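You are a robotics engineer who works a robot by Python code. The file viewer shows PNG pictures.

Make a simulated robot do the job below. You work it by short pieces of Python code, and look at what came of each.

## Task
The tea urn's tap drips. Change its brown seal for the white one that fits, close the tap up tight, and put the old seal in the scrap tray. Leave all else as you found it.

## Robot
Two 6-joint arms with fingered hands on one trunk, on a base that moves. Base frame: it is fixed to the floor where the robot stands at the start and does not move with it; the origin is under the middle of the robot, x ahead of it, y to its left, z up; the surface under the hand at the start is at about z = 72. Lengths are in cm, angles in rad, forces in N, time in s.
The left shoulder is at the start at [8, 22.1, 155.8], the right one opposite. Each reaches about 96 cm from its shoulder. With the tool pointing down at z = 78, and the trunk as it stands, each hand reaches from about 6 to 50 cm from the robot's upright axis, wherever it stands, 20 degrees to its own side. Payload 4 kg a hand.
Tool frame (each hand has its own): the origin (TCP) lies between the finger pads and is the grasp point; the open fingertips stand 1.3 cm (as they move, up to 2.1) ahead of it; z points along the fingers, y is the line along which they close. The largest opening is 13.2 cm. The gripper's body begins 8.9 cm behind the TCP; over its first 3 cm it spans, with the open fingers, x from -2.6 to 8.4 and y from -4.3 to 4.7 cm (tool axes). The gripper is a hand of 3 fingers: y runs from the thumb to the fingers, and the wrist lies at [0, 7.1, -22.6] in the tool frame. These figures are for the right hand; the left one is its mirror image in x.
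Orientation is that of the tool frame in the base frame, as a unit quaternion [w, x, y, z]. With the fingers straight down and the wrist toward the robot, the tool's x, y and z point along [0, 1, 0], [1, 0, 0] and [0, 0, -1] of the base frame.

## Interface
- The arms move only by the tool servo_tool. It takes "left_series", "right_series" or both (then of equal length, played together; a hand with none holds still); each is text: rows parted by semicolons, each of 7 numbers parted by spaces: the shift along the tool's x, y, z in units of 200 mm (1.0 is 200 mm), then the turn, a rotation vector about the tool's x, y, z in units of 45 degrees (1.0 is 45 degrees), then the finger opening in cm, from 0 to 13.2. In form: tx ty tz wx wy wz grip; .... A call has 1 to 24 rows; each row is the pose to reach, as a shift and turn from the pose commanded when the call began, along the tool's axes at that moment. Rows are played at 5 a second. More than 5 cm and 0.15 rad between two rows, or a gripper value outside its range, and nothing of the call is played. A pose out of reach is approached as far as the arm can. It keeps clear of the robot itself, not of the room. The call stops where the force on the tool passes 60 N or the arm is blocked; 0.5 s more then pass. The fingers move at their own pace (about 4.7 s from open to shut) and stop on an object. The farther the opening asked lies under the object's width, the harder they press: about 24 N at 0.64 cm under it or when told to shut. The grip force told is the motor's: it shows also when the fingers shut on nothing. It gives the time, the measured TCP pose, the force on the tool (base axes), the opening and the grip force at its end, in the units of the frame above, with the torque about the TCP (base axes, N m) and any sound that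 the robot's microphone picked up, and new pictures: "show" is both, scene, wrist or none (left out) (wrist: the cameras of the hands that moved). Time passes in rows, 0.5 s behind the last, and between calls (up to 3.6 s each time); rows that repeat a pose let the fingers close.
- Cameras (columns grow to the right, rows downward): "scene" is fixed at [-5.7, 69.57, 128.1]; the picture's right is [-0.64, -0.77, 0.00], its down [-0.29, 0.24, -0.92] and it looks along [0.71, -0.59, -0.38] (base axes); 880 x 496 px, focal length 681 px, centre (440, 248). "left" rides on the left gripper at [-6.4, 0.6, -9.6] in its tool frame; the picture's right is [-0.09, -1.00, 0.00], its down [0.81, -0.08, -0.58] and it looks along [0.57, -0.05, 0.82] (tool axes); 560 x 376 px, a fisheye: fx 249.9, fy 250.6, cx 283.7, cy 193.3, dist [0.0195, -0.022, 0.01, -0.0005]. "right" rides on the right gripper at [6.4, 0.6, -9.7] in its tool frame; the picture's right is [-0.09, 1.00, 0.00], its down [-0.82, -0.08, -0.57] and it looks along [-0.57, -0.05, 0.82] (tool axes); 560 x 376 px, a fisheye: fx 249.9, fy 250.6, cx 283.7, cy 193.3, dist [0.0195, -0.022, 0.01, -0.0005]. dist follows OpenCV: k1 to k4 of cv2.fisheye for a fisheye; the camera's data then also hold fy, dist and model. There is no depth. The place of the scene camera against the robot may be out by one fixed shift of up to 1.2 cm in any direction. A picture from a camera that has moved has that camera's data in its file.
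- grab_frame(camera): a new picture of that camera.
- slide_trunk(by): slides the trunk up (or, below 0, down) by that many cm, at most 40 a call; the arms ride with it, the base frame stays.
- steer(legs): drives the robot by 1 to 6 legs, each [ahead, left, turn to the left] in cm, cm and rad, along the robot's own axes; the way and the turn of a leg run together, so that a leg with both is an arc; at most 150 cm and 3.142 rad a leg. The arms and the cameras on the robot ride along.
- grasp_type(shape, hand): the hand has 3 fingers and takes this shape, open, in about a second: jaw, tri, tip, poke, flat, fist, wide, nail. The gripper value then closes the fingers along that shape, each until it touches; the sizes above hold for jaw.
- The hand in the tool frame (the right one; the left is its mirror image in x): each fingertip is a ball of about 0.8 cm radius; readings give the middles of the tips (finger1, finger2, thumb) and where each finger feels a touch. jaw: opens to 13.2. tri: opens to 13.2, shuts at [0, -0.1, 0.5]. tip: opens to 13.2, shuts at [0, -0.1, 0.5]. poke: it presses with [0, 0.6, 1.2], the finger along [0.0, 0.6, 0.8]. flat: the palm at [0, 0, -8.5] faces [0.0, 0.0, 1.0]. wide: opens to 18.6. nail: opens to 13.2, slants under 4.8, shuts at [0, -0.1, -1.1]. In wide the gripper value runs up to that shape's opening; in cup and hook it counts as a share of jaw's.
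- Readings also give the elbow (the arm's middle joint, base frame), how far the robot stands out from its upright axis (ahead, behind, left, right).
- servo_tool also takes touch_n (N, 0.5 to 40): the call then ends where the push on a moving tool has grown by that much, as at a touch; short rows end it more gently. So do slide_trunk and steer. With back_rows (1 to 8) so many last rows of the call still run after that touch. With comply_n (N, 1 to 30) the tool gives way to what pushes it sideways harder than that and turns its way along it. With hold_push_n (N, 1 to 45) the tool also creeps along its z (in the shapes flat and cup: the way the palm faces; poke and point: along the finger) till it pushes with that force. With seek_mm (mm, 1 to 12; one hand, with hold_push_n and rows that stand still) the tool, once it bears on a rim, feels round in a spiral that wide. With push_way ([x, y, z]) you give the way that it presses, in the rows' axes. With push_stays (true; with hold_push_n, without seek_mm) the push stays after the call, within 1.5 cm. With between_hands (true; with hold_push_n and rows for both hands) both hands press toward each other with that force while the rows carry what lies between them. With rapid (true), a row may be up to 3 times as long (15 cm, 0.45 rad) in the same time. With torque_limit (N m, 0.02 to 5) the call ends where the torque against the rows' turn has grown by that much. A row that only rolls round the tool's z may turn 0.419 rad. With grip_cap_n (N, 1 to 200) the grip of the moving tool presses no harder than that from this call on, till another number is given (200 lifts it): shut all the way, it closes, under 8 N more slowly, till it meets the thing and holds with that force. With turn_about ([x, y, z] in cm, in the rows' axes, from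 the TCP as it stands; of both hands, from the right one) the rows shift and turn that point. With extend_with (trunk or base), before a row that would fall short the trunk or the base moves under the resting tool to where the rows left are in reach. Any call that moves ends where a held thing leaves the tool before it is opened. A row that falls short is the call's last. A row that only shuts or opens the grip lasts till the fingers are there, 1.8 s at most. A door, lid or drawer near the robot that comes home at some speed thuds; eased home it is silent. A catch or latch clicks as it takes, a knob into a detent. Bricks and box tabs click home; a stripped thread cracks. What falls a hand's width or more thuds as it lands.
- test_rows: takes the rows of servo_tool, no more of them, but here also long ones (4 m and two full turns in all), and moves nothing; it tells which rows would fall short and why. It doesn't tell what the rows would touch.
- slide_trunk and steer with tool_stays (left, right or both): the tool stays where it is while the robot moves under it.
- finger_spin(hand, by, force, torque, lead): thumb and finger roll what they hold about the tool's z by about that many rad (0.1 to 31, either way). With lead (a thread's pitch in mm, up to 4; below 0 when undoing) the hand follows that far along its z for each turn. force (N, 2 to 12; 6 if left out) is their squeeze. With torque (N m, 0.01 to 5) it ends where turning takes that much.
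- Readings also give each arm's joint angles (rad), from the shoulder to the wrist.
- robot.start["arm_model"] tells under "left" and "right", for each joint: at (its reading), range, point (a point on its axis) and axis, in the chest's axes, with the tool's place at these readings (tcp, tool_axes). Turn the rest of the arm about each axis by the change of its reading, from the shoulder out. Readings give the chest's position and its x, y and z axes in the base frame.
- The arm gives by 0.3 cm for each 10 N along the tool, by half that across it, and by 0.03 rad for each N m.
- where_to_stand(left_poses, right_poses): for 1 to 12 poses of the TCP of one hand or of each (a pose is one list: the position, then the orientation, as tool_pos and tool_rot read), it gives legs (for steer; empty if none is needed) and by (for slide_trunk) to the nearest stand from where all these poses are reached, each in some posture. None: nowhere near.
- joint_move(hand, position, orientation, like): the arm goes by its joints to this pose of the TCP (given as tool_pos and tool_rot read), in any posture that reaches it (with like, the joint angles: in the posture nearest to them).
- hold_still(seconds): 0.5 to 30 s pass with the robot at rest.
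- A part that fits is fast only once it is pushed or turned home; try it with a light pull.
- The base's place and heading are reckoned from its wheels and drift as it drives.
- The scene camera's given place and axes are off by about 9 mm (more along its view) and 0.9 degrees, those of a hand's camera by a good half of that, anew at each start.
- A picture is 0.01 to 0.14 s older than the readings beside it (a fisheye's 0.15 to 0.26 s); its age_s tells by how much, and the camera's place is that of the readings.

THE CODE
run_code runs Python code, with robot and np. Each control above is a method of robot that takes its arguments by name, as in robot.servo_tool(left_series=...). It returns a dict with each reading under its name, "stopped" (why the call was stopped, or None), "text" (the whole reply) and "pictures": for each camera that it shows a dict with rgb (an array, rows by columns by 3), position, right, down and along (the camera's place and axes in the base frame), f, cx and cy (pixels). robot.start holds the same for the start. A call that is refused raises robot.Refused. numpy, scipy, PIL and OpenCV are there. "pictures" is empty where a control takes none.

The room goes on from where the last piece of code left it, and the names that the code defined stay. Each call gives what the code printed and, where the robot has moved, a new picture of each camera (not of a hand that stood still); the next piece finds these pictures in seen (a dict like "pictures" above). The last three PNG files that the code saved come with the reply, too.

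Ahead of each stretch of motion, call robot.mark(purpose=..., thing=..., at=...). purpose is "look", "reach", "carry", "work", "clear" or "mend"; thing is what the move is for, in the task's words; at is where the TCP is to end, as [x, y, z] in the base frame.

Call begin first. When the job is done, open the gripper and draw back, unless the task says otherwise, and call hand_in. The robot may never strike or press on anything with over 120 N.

Request:
begin()

```text
The code runs in /workdir/runs/start0.
clock: 0.0
left_tool_pos: [40.61, 43.41, 86.95]
left_tool_rot: [-0.001, 0.707, 0.707, -0.001]
left_wrist_force: [0.3, 0.6, -0.9]
left_moment: [0.02, -0.03, 0.01]
left_gripper_width: 13.19
left_grip_force: 0.1
left_shape: jaw
left_fingertips: [[-1.17, 7.36, 0.54], [1.17, 7.48, 0.48], [0.05, -7.48, 0.34]]
left_joint angles: [0.492, 0.223, 0.0, 1.152, -0.339, -1.99, -0.532]
left_elbow: [18.68, 27.74, 120.08]
right_tool_pos: [41.45, 4.03, 89.38]
right_tool_rot: [0.0, 0.707, 0.707, 0.0]
right_wrist_force: [0.8, -0.3, 0.1]
right_moment: [0.01, 0.01, 0.01]
right_gripper_width: 13.18
right_grip_force: 0.1
right_shape: jaw
right_fingertips: [[1.19, 7.41, 0.5], [-1.26, 7.35, 0.5], [0.0, -7.52, 0.39]]
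right_joint angles: [-0.572, 0.3, 0.0, 1.115, 0.393, -1.997, 0.628]
right_elbow: [20.14, -14.48, 121.34]
trunk travel left (down, up): [-81.0, 3.0]
robot x, y, heading: [-0.36, -0.11, -0.003]
stands out: [55.2, 29.0, 48.8, 31.8]
chest position: [0.24, 0.18, 155.79]
chest axes: [[1.0, 0.0, -0.0022], [0.0, 1.0, -0.0011], [0.0022, 0.0011, 1.0]]
at 0 s; pictures: scene, right, left
```

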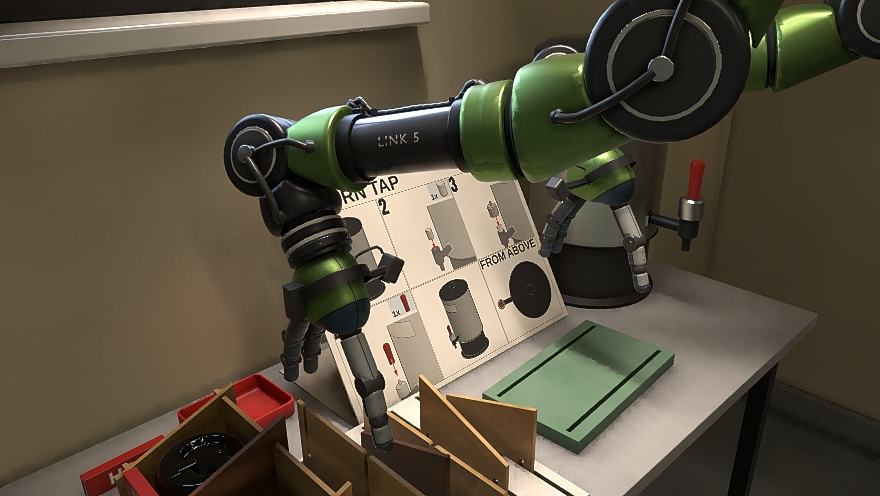

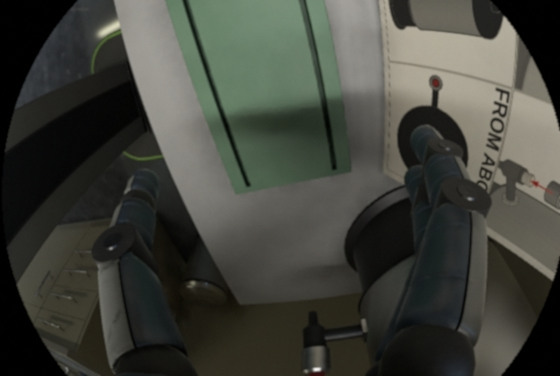

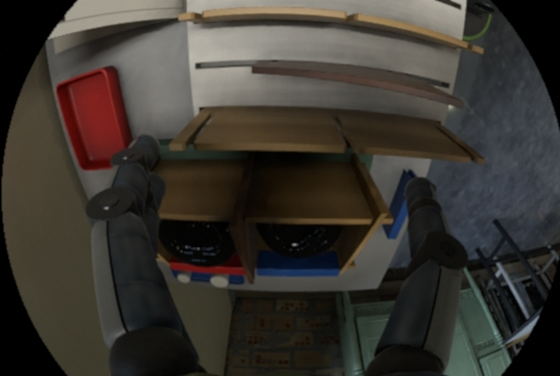

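```python
from PIL import Image
import cv2, json
print(robot.start.keys())
P=robot.start['pictures']
for k,v in P.items():
    print(k,{a:(b if a!='rgb' else b.shape) for a,b in v.items()})
def up(p,name,box=None,s=2):
    im=Image.fromarray(p['rgb'] if isinstance(p,dict) else p)
    if box: im=im.crop(box)
    im=im.resize((int(im.width*s),int(im.height*s)),Image.LANCZOS)
    im.save(name)
up(P['scene'],'a.png',(320,150,740,440),3.5)
up(P['right'],'b.png',None,2.5)
up(P['left'],'c.png',None,2.5)
print(robot.start['arm_model'])
print(robot.start['text'])
```

```text
dict_keys(['stopped', 'text', 'clock', 'left_tool_pos', 'left_tool_rot', 'left_wrist_force', 'left_moment', 'left_gripper_width', 'left_grip_force', 'left_shape', 'left_fingertips', 'left_joint angles', 'left_elbow', 'right_tool_pos', 'right_tool_rot', 'right_wrist_force', 'right_moment', 'right_gripper_width', 'right_grip_force', 'right_shape', 'right_fingertips', 'right_joint angles', 'right_elbow', 'trunk travel left (down, up)', 'robot x, y, heading', 'stands out', 'chest position', 'chest axes', 'pictures', 'arm_model'])
scene {'position': array([ -5.7 ,  69.57, 128.1 ]), 'right': array([-0.6403, -0.7681,  0.    ]), 'down': array([-0.2923,  0.2437, -0.9248]), 'along': array([ 0.7103, -0.5922, -0.3805]), 'f': 681.4, 'cx': 440.0, 'cy': 248.0, 'age_s': 0.091, 'rgb': (496, 880, 3)}
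right {'position': array([42.1 , 10.33, 98.97]), 'right': array([ 9.958e-01, -9.160e-02, -3.000e-04]), 'down': array([-0.0747, -0.8135,  0.5768]), 'along': array([-0.0531, -0.5744, -0.8168]), 'f': 249.9, 'cx': 283.7, 'cy': 193.3, 'fy': 250.6, 'dist': array([ 0.0195, -0.022 ,  0.01  , -0.0005]), 'model': 'fisheye', 'age_s': 0.184, 'rgb': (376, 560, 3)}
left {'position': array([41.15, 36.96, 96.85]), 'right': array([-0.9958, -0.0918,  0.001 ]), 'down': array([-0.0746,  0.8156,  0.5738]), 'along': array([-0.0535,  0.5712, -0.819 ]), 'f': 249.9, 'cx': 283.7, 'cy': 193.3, 'fy': 250.6, 'dist': array([ 0.0195, -0.022 ,  0.01  , -0.0005]), 'model': 'fisheye', 'age_s': 0.221, 'rgb': (376, 560, 3)}
{'left': {'at': [0.49236, 0.22375, 0.0, 1.15227, -0.33877, -1.98933, -0.5325], 'range': [[-1.8675, 1.8675], [-1.15192, 2.16421], [0.0, 0.0], [0.03491, 2.56563], [-2.86234, 2.86234], [-2.00713, 2.00713], [-3.00197, 3.00197]], 'point': [[7.64, 21.89, 10.42], [7.66, 21.9, 0.06], [9.88, 23.1, -10.91], [18.33, 27.63, -35.64], [27.16, 32.36, -41.45], [47.28, 43.16, -45.89], [42.79, 43.16, -51.27]], 'axis': [[-0.0022, -0.0011, 1.0], [0.4727, -0.8812, 0.0], [0.0, 0.0, 0.0], [0.4727, -0.8812, 0.0], [-0.865, -0.464, 0.191], [0.39, -0.8612, -0.3261], [0.6401, -0.0011, 0.7683]], 'slides': [False, False, False, False, False, False, False], 'tcp': [40.28, 43.19, -68.48], 'tool_axes': [[0.0001, 1.0, 0.0013], [1.0, -0.0001, 0.0035], [0.0035, 0.0013, -1.0]]}, 'right': {'at': [-0.57264, 0.29985, 0.0, 1.11457, 0.392, -1.99701, 0.62832], 'range': [[-1.8675, 1.8675], [-1.15192, 2.16421], [0.0, 0.0], [0.03491, 2.56563], [-2.86234, 2.86234], [-2.00713, 2.00713], [-3.00197, 3.00197]], 'point': [[7.64, -22.27, 10.37], [7.66, -22.26, 0.01], [10.47, -20.45, -10.73], [20.09, -14.25, -34.66], [28.69, -8.71, -40.09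], [48.01, 3.74, -43.66], [43.53, 3.75, -49.03]], 'axis': [[0.0022, 0.0011, -1.0], [0.5419, -0.8405, 0.0002], [0.0, 0.0, 0.0], [0.5419, -0.8405, 0.0002], [0.8305, 0.5355, -0.1533], [0.4516, -0.8085, -0.3774], [-0.6402, 0.001, -0.7682]], 'slides': [False, False, False, False, False, False, False], 'tcp': [41.01, 3.77, -66.24], 'tool_axes': [[0.0, 1.0, 0.0013], [1.0, 0.0, 0.0034], [0.0034, 0.0013, -1.0]]}}
clock: 0.0
left_tool_pos: [40.61, 43.41, 86.95]
left_tool_rot: [-0.001, 0.707, 0.707, -0.001]
left_wrist_force: [0.3, 0.6, -0.9]
left_moment: [0.02, -0.03, 0.01]
left_gripper_width: 13.19
left_grip_force: 0.1
left_shape: jaw
left_fingertips: [[-1.17, 7.36, 0.54], [1.17, 7.48, 0.48], [0.05, -7.48, 0.34]]
left_joint angles: [0.492, 0.223, 0.0, 1.152, -0.339, -1.99, -0.532]
left_elbow: [18.68, 27.74, 120.08]
right_tool_pos: [41.45, 4.03, 89.38]
right_tool_rot: [0.0, 0.707, 0.707, 0.0]
right_wrist_force: [0.8, -0.3, 0.1]
right_moment: [0.01, 0.01, 0.01]
right_gripper_width: 13.18
right_grip_force: 0.1
right_shape: jaw
right_fingertips: [[1.19, 7.41, 0.5], [-1.26, 7.35, 0.5], [0.0, -7.52, 0.39]]
right_joint angles: [-0.572, 0.3, 0.0, 1.115, 0.393, -1.997, 0.628]
right_elbow: [20.14, -14.48, 121.34]
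trunk travel left (down, up): [-81.0, 3.0]
robot x, y, heading: [-0.36, -0.11, -0.003]
stands out: [55.2, 29.0, 48.8, 31.8]
chest position: [0.24, 0.18, 155.79]
chest axes: [[1.0, 0.0, -0.0022], [0.0, 1.0, -0.0011], [0.0022, 0.0011, 1.0]]
at 0 s; pictures: a.png, b.png, c.png
```

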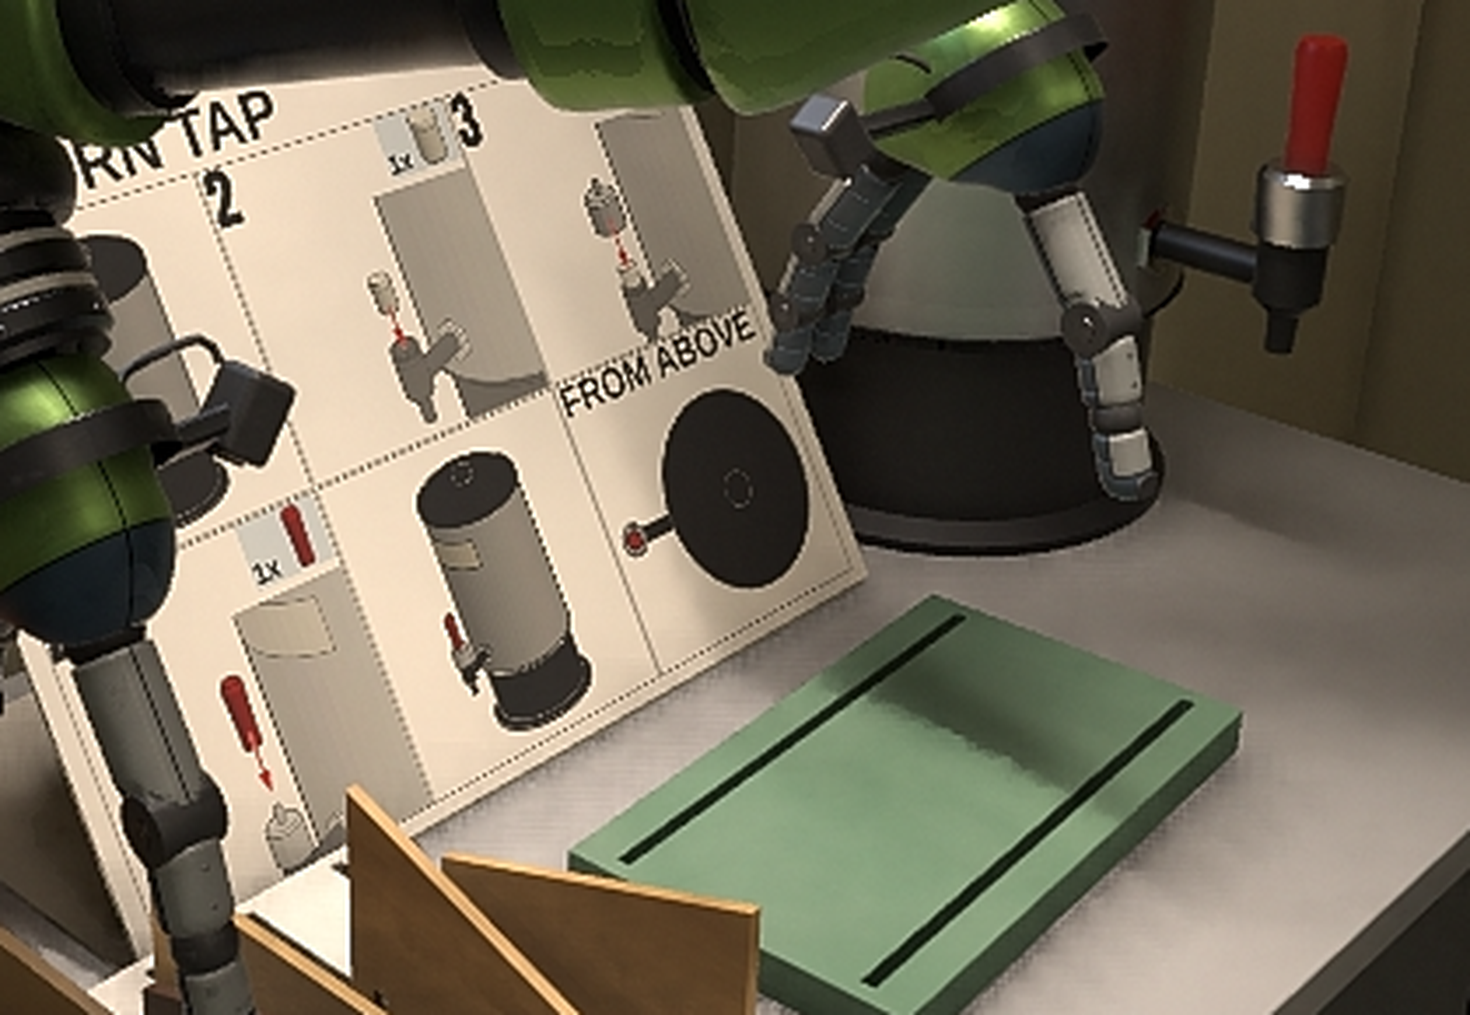

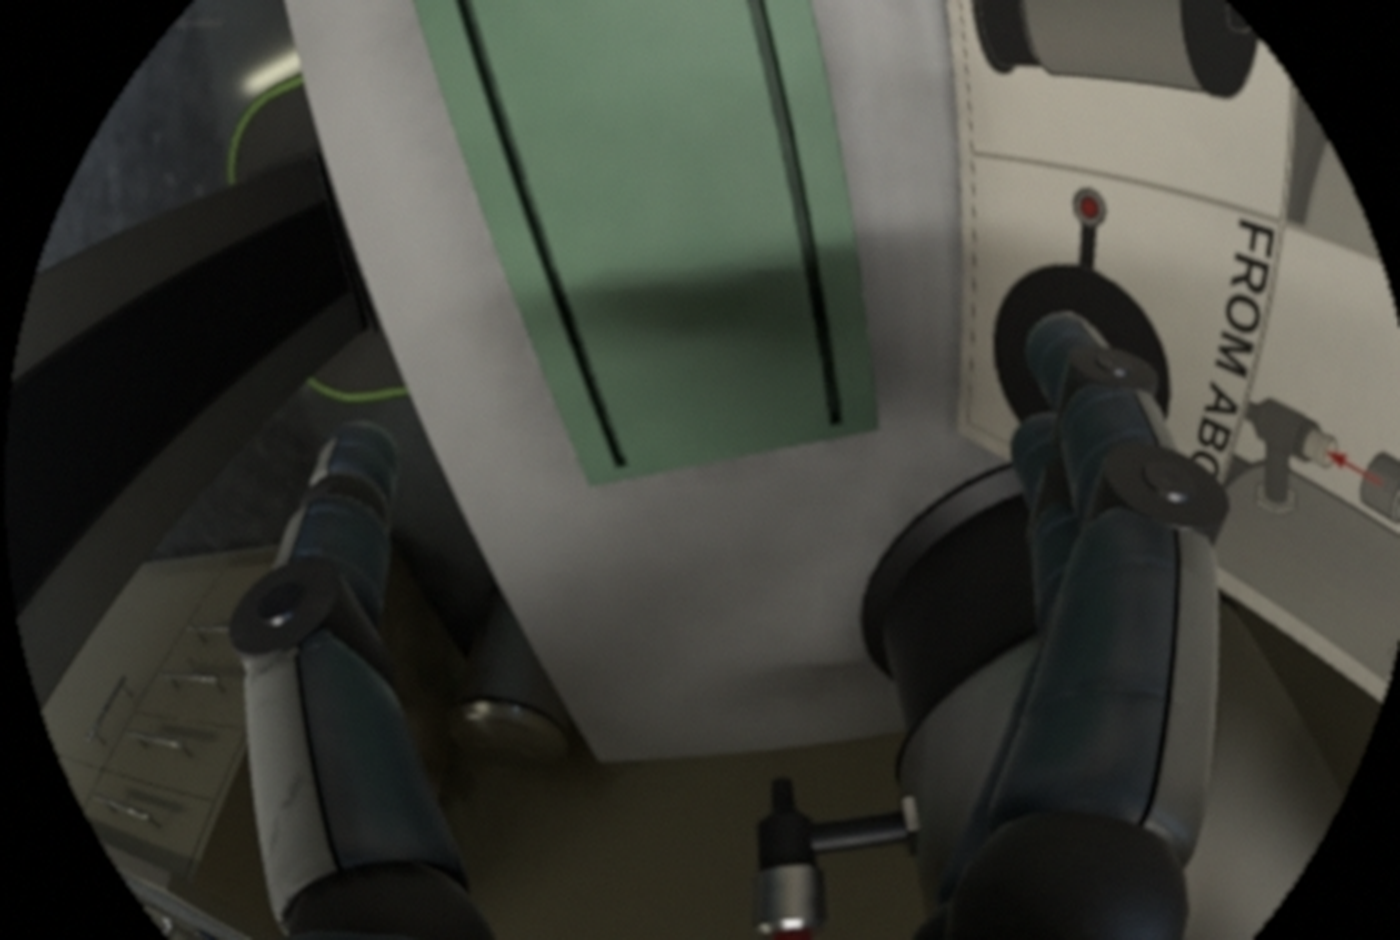

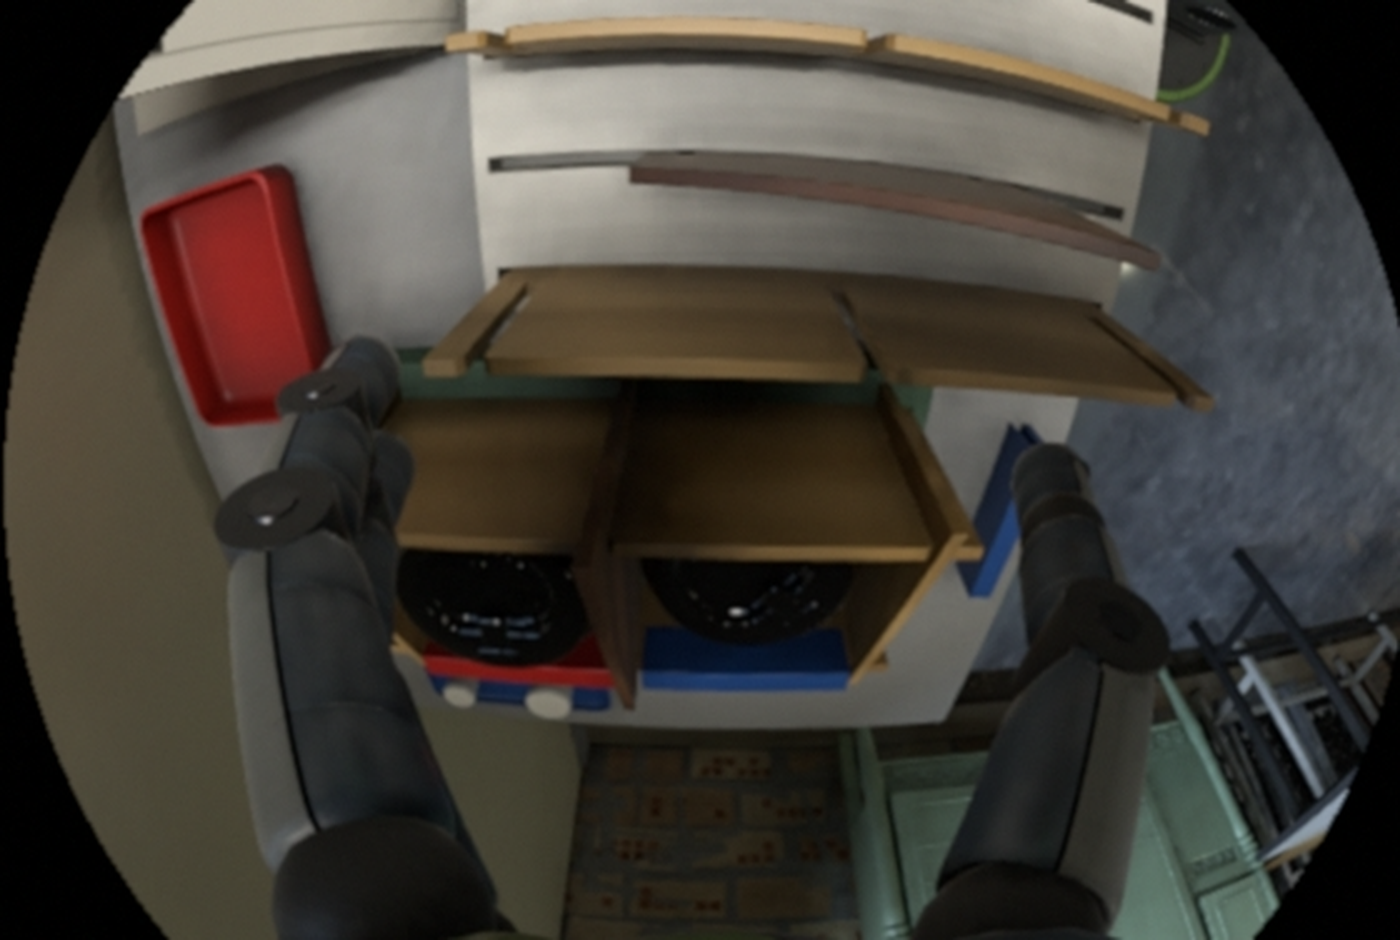

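```python
from scipy.spatial.transform import Rotation as Rot
def ray(p,u,v):
    if p.get('model')=='fisheye':
        x=(u-p['cx'])/p['f']; y=(v-p['cy'])/p['fy']
        td=np.hypot(x,y); k=p['dist']; t=td
        for i in range(20):
            f=t*(1+k[0]*t**2+k[1]*t**4+k[2]*t**6+k[3]*t**8)-td
            df=1+3*k[0]*t**2+5*k[1]*t**4+7*k[2]*t**6+9*k[3]*t**8
            t-=f/df
        s=np.sin(t)/max(td,1e-9)
        d=np.array([x*s,y*s,np.cos(t)])
    else:
        d=np.array([(u-p['cx'])/p['f'],(v-p['cy'])/p['f'],1.]); d/=np.linalg.norm(d)
    w=d[0]*np.array(p['right'])+d[1]*np.array(p['down'])+d[2]*np.array(p['along'])
    return np.array(p['position'],float),w/np.linalg.norm(w)
def proj(p,X):
    X=np.atleast_2d(np.array(X,float))-np.array(p['position'])
    c=np.stack([X@np.array(p['right']),X@np.array(p['down']),X@np.array(p['along'])],-1)
    if p.get('model')=='fisheye':
        r=np.hypot(c[...,0],c[...,1]); t=np.arctan2(r,c[...,2]); k=p['dist']
        td=t*(1+k[0]*t**2+k[1]*t**4+k[2]*t**6+k[3]*t**8)
        s=td/np.maximum(r,1e-9)
        o=np.stack([p['cx']+p['f']*c[...,0]*s,p['cy']+p['fy']*c[...,1]*s],-1)
    else:
        o=np.stack([p['cx']+p['f']*c[...,0]/c[...,2],p['cy']+p['f']*c[...,1]/c[...,2]],-1)
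    return o[0] if o.shape[0]==1 and o.ndim==2 else o
def onz(p,u,v,z):
    o,d=ray(p,u,v); return o+d*(z-o[2])/d[2]
def tri(*obs):
    A=np.zeros((3,3));b=np.zeros(3);rs=[]
    for p,u,v in obs:
        o,d=ray(p,u,v); M=np.eye(3)-np.outer(d,d); A+=M; b+=M@o; rs.append((o,M))
    X=np.linalg.solve(A,b)
    return X,[round(float(np.linalg.norm(M@(X-o))),2) for o,M in rs]
def rect(p,target,name=None,fov=40,size=900,upv=(0,0,1)):
    o=np.array(p['position']); a=np.array(target,float)-o; a/=np.linalg.norm(a)
    r=np.cross(a,np.array(upv,float)); r/=np.linalg.norm(r); d=np.cross(a,r)
    f=size/2/np.tan(np.radians(fov/2))
    uu,vv=np.meshgrid(np.arange(size),np.arange(size))
    D=a+((uu-size/2)/f)[...,None]*r+((vv-size/2)/f)[...,None]*d
    m=proj(p,(o+D).reshape(-1,3)).reshape(size,size,2).astype(np.float32)
    im=cv2.remap(p['rgb'],m[...,0],m[...,1],cv2.INTER_CUBIC)
    q=dict(position=o,right=r,down=d,along=a,f=f,cx=size/2,cy=size/2,rgb=im)
    if name: Image.fromarray(im).save(name)
    return q
np.set_printoptions(precision=2,suppress=True)
S0,R0,L0=P['scene'],P['right'],P['left']
print('spout tip',tri((S0,685.5,250),(R0,312.5,312)))
print('bonnet bottom',tri((S0,690,219),(R0,315,347)))
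print('green corner',tri((S0,675,353),(R0,236,194)))
print('green corner',tri((S0,587,320),(R0,350.5,171)))
print('table corner',tri((S0,817,314),(R0,240,305)))
print('red tray', onz(L0,57,85,74.5),onz(L0,113,66,74.5),onz(L0,83,169,74.5), onz(S0,257,374,74.5),onz(S0,294,398,74.5),onz(S0,178,410,74.5))
print('seals',onz(L0,184,277,75),onz(L0,219,281,75))
up(S0,'a.png',(60,350,400,496),4)
up(L0,'b.png',(150,230,300,310),8)
up(S0,'c.png',(630,140,740,270),8)
```

```text
spout tip (array([ 42.64, -16.48,  87.62]), [2.31, 2.31])
bonnet bottom (array([ 43.15, -18.41,  91.46]), [2.52, 2.52])
green corner (array([35.42, -4.25, 79.69]), [1.3, 1.3])
green corner (array([46.16,  0.04, 82.43]), [0.38, 0.38])
table corner (array([ 29.15, -34.01,  76.48]), [2.38, 2.38])
red tray [66.97 39.86 74.5 ] [57.8 38.9 74.5] [65.77 51.11 74.5 ] [74.79 36.44 74.5 ] [66.17 35.25 74.5 ] [73.49 48.24 74.5 ]
seals [53.87 69.59 75.  ] [48.12 69.45 75.  ]
at 0 s; pictures: a.png, b.png, c.png
```

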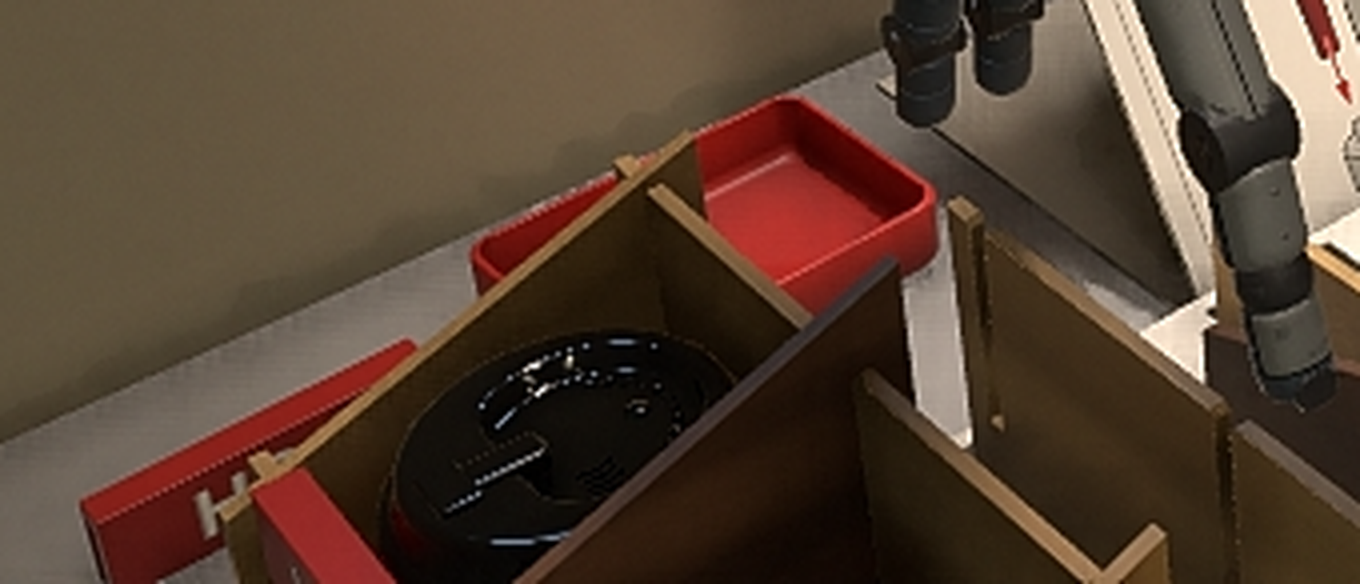

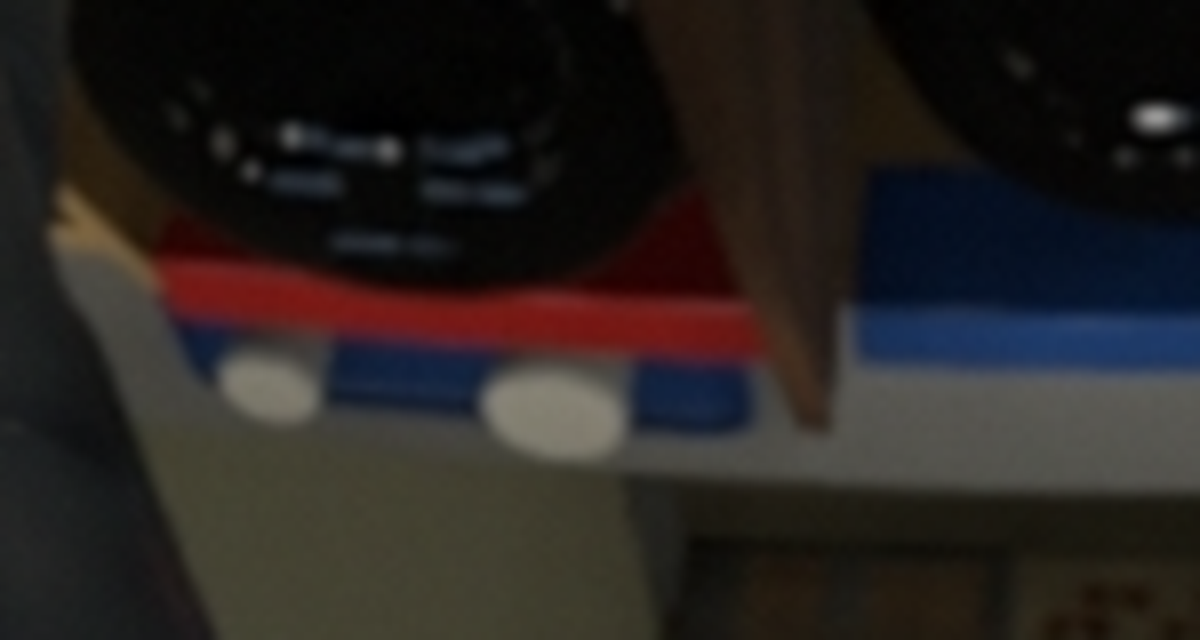

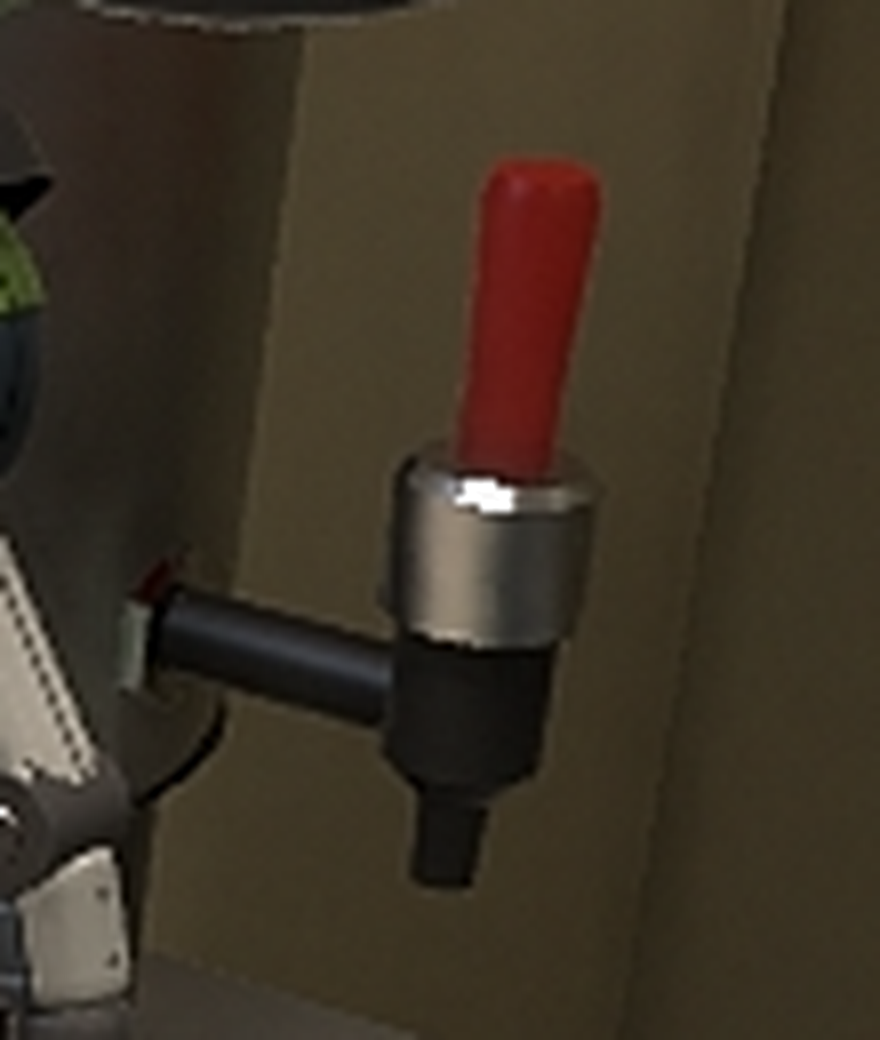

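```python
from PIL import ImageDraw
def Rq(q): return Rot.from_quat([q[1],q[2],q[3],q[0]]).as_matrix()
def tips(r,h):
    return np.array(r[h+'_tool_pos'])+np.array(r[h+'_fingertips'])@Rq(r[h+'_tool_rot']).T
def marks(p,pts,name,box=None,s=3,rad=0.8):
    im=Image.fromarray(p['rgb'])
    if box is None: box=(0,0,im.width,im.height)
    im=im.crop(box); im=im.resize((int(im.width*s),int(im.height*s)),Image.LANCZOS)
    d=ImageDraw.Draw(im)
    for X in pts:
        u,v=proj(p,X); rr=rad*p['f']/np.linalg.norm(np.array(X)-p['position'])*s
        u=(u+.5-box[0])*s; v=(v+.5-box[1])*s
        d.ellipse([u-rr,v-rr,u+rr,v+rr],outline=(255,255,0))
    im.save(name)
st=robot.start
T=np.vstack([tips(st,'left'),tips(st,'right')])
print(T, proj(S0,T))
marks(S0,T,'a.png',(260,200,700,480),3.4)
marks(R0,T[3:],'b.png',None,2.2)
marks(L0,T[:3],'c.png',None,2.2)
```

```text
[[47.97 42.24 86.39]
 [48.09 44.58 86.45]
 [33.13 43.46 86.63]
 [48.86  5.22 88.88]
 [48.8   2.77 88.88]
 [33.93  4.03 88.99]] [[310.16 405.56]
 [289.12 413.33]
 [384.31 487.07]
 [547.59 282.45]
 [560.   277.69]
 [647.86 319.71]]
at 0 s; pictures: a.png, b.png, c.png
```

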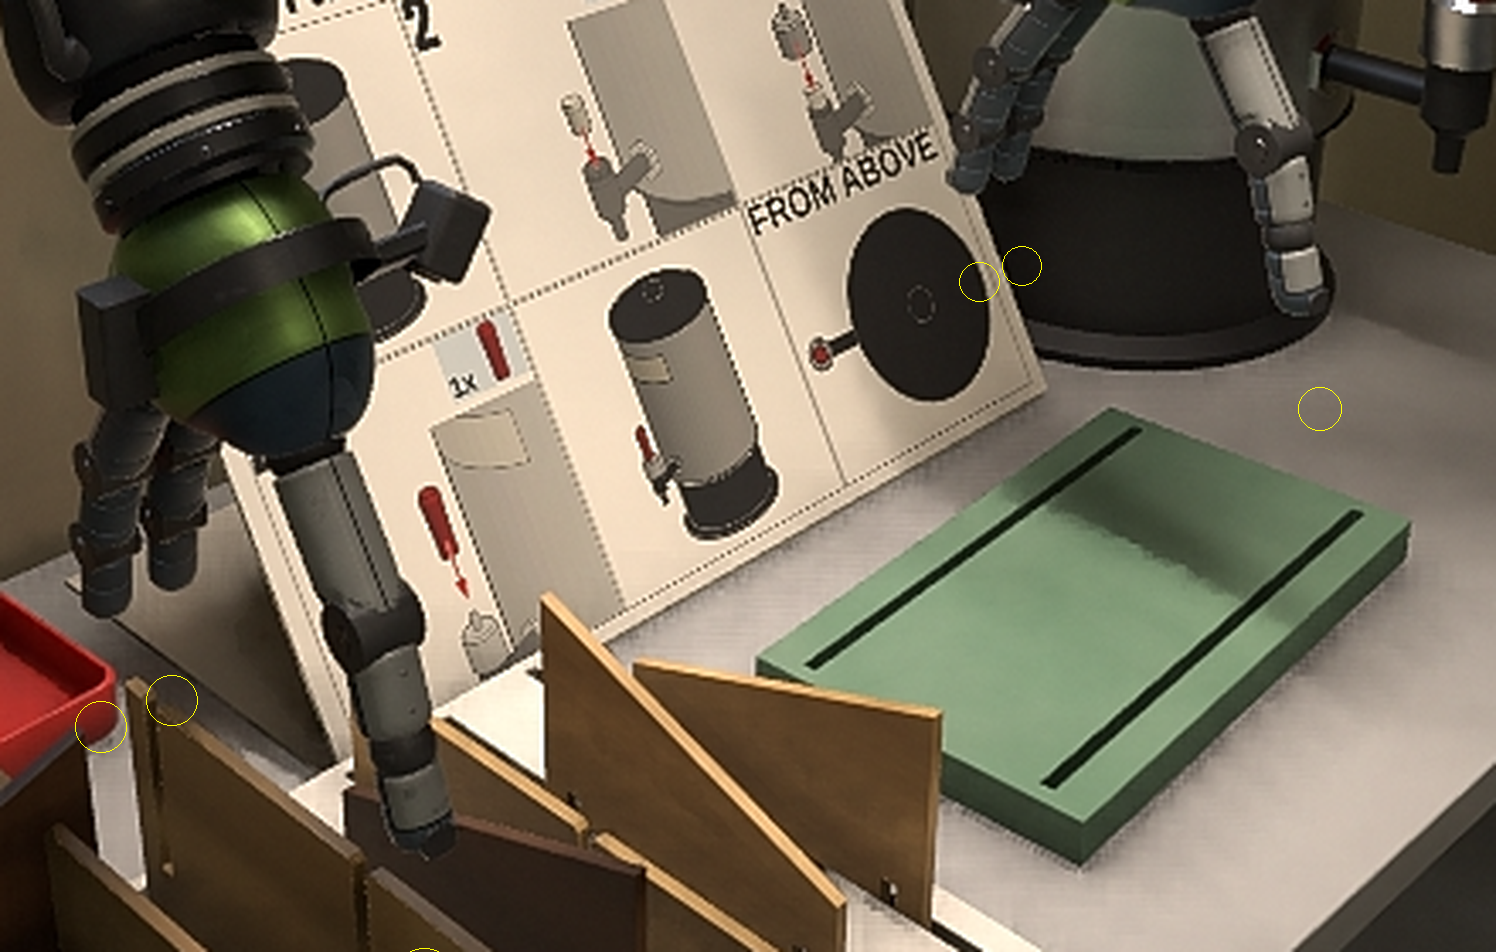

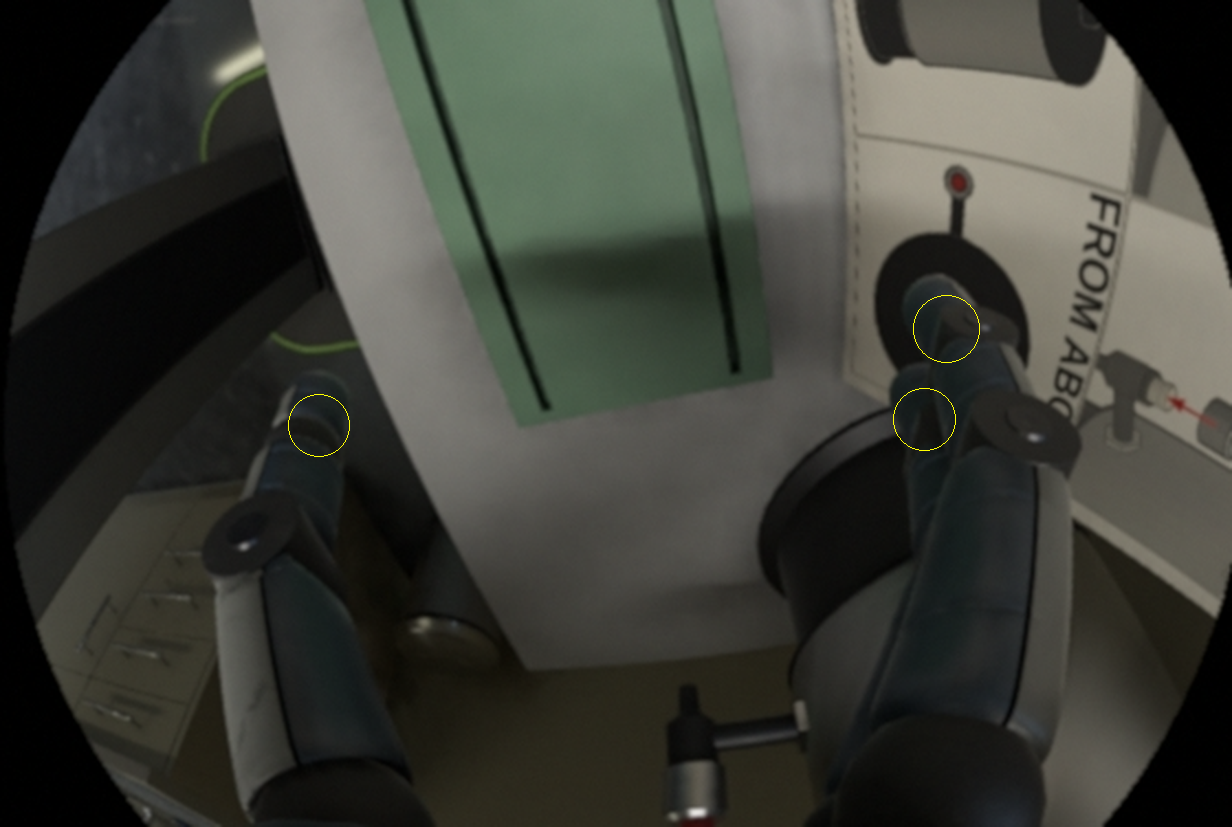

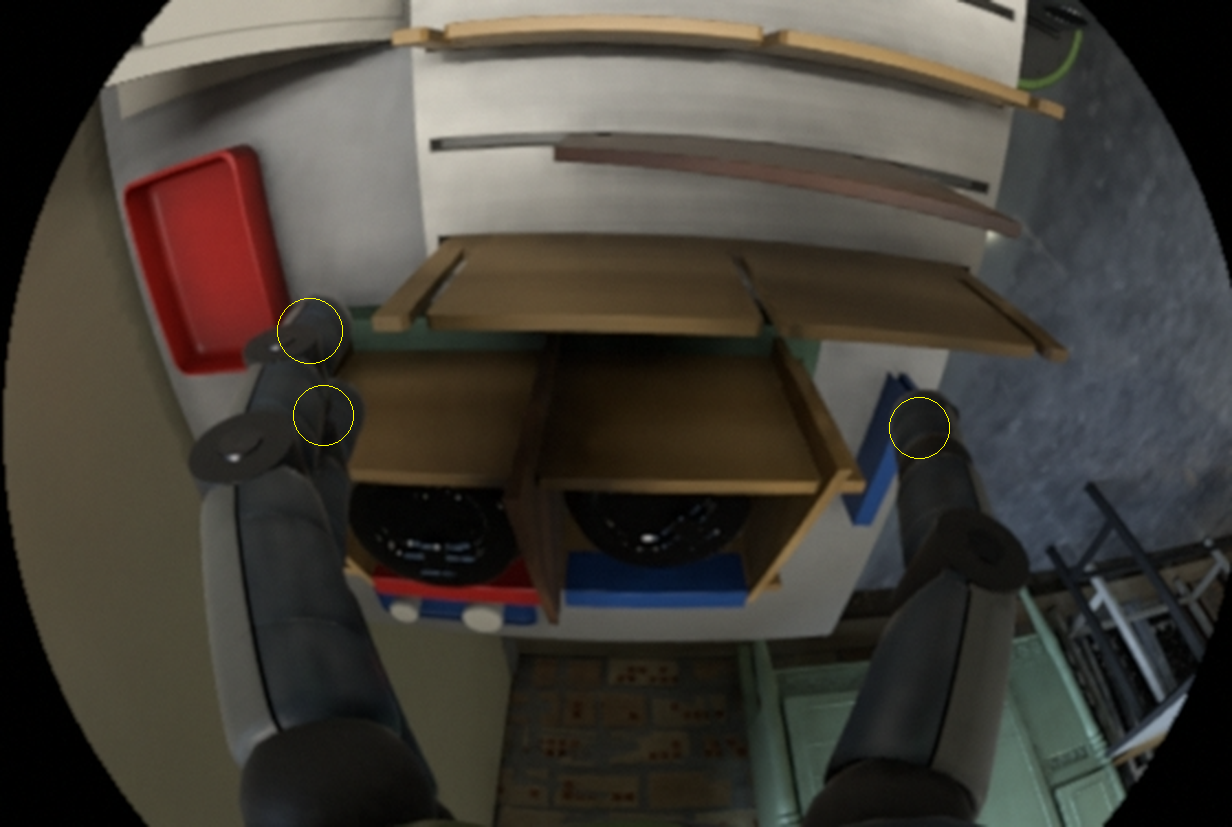

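```python
up(S0,'a.png',(270,330,560,496),5)
up(S0,'b.png',(520,200,830,460),4.5)
q=rect(R0,(45,-18,82),'c.png',fov=70,size=1100)
```

```text
at 0 s; pictures: a.png, b.png, c.png
```

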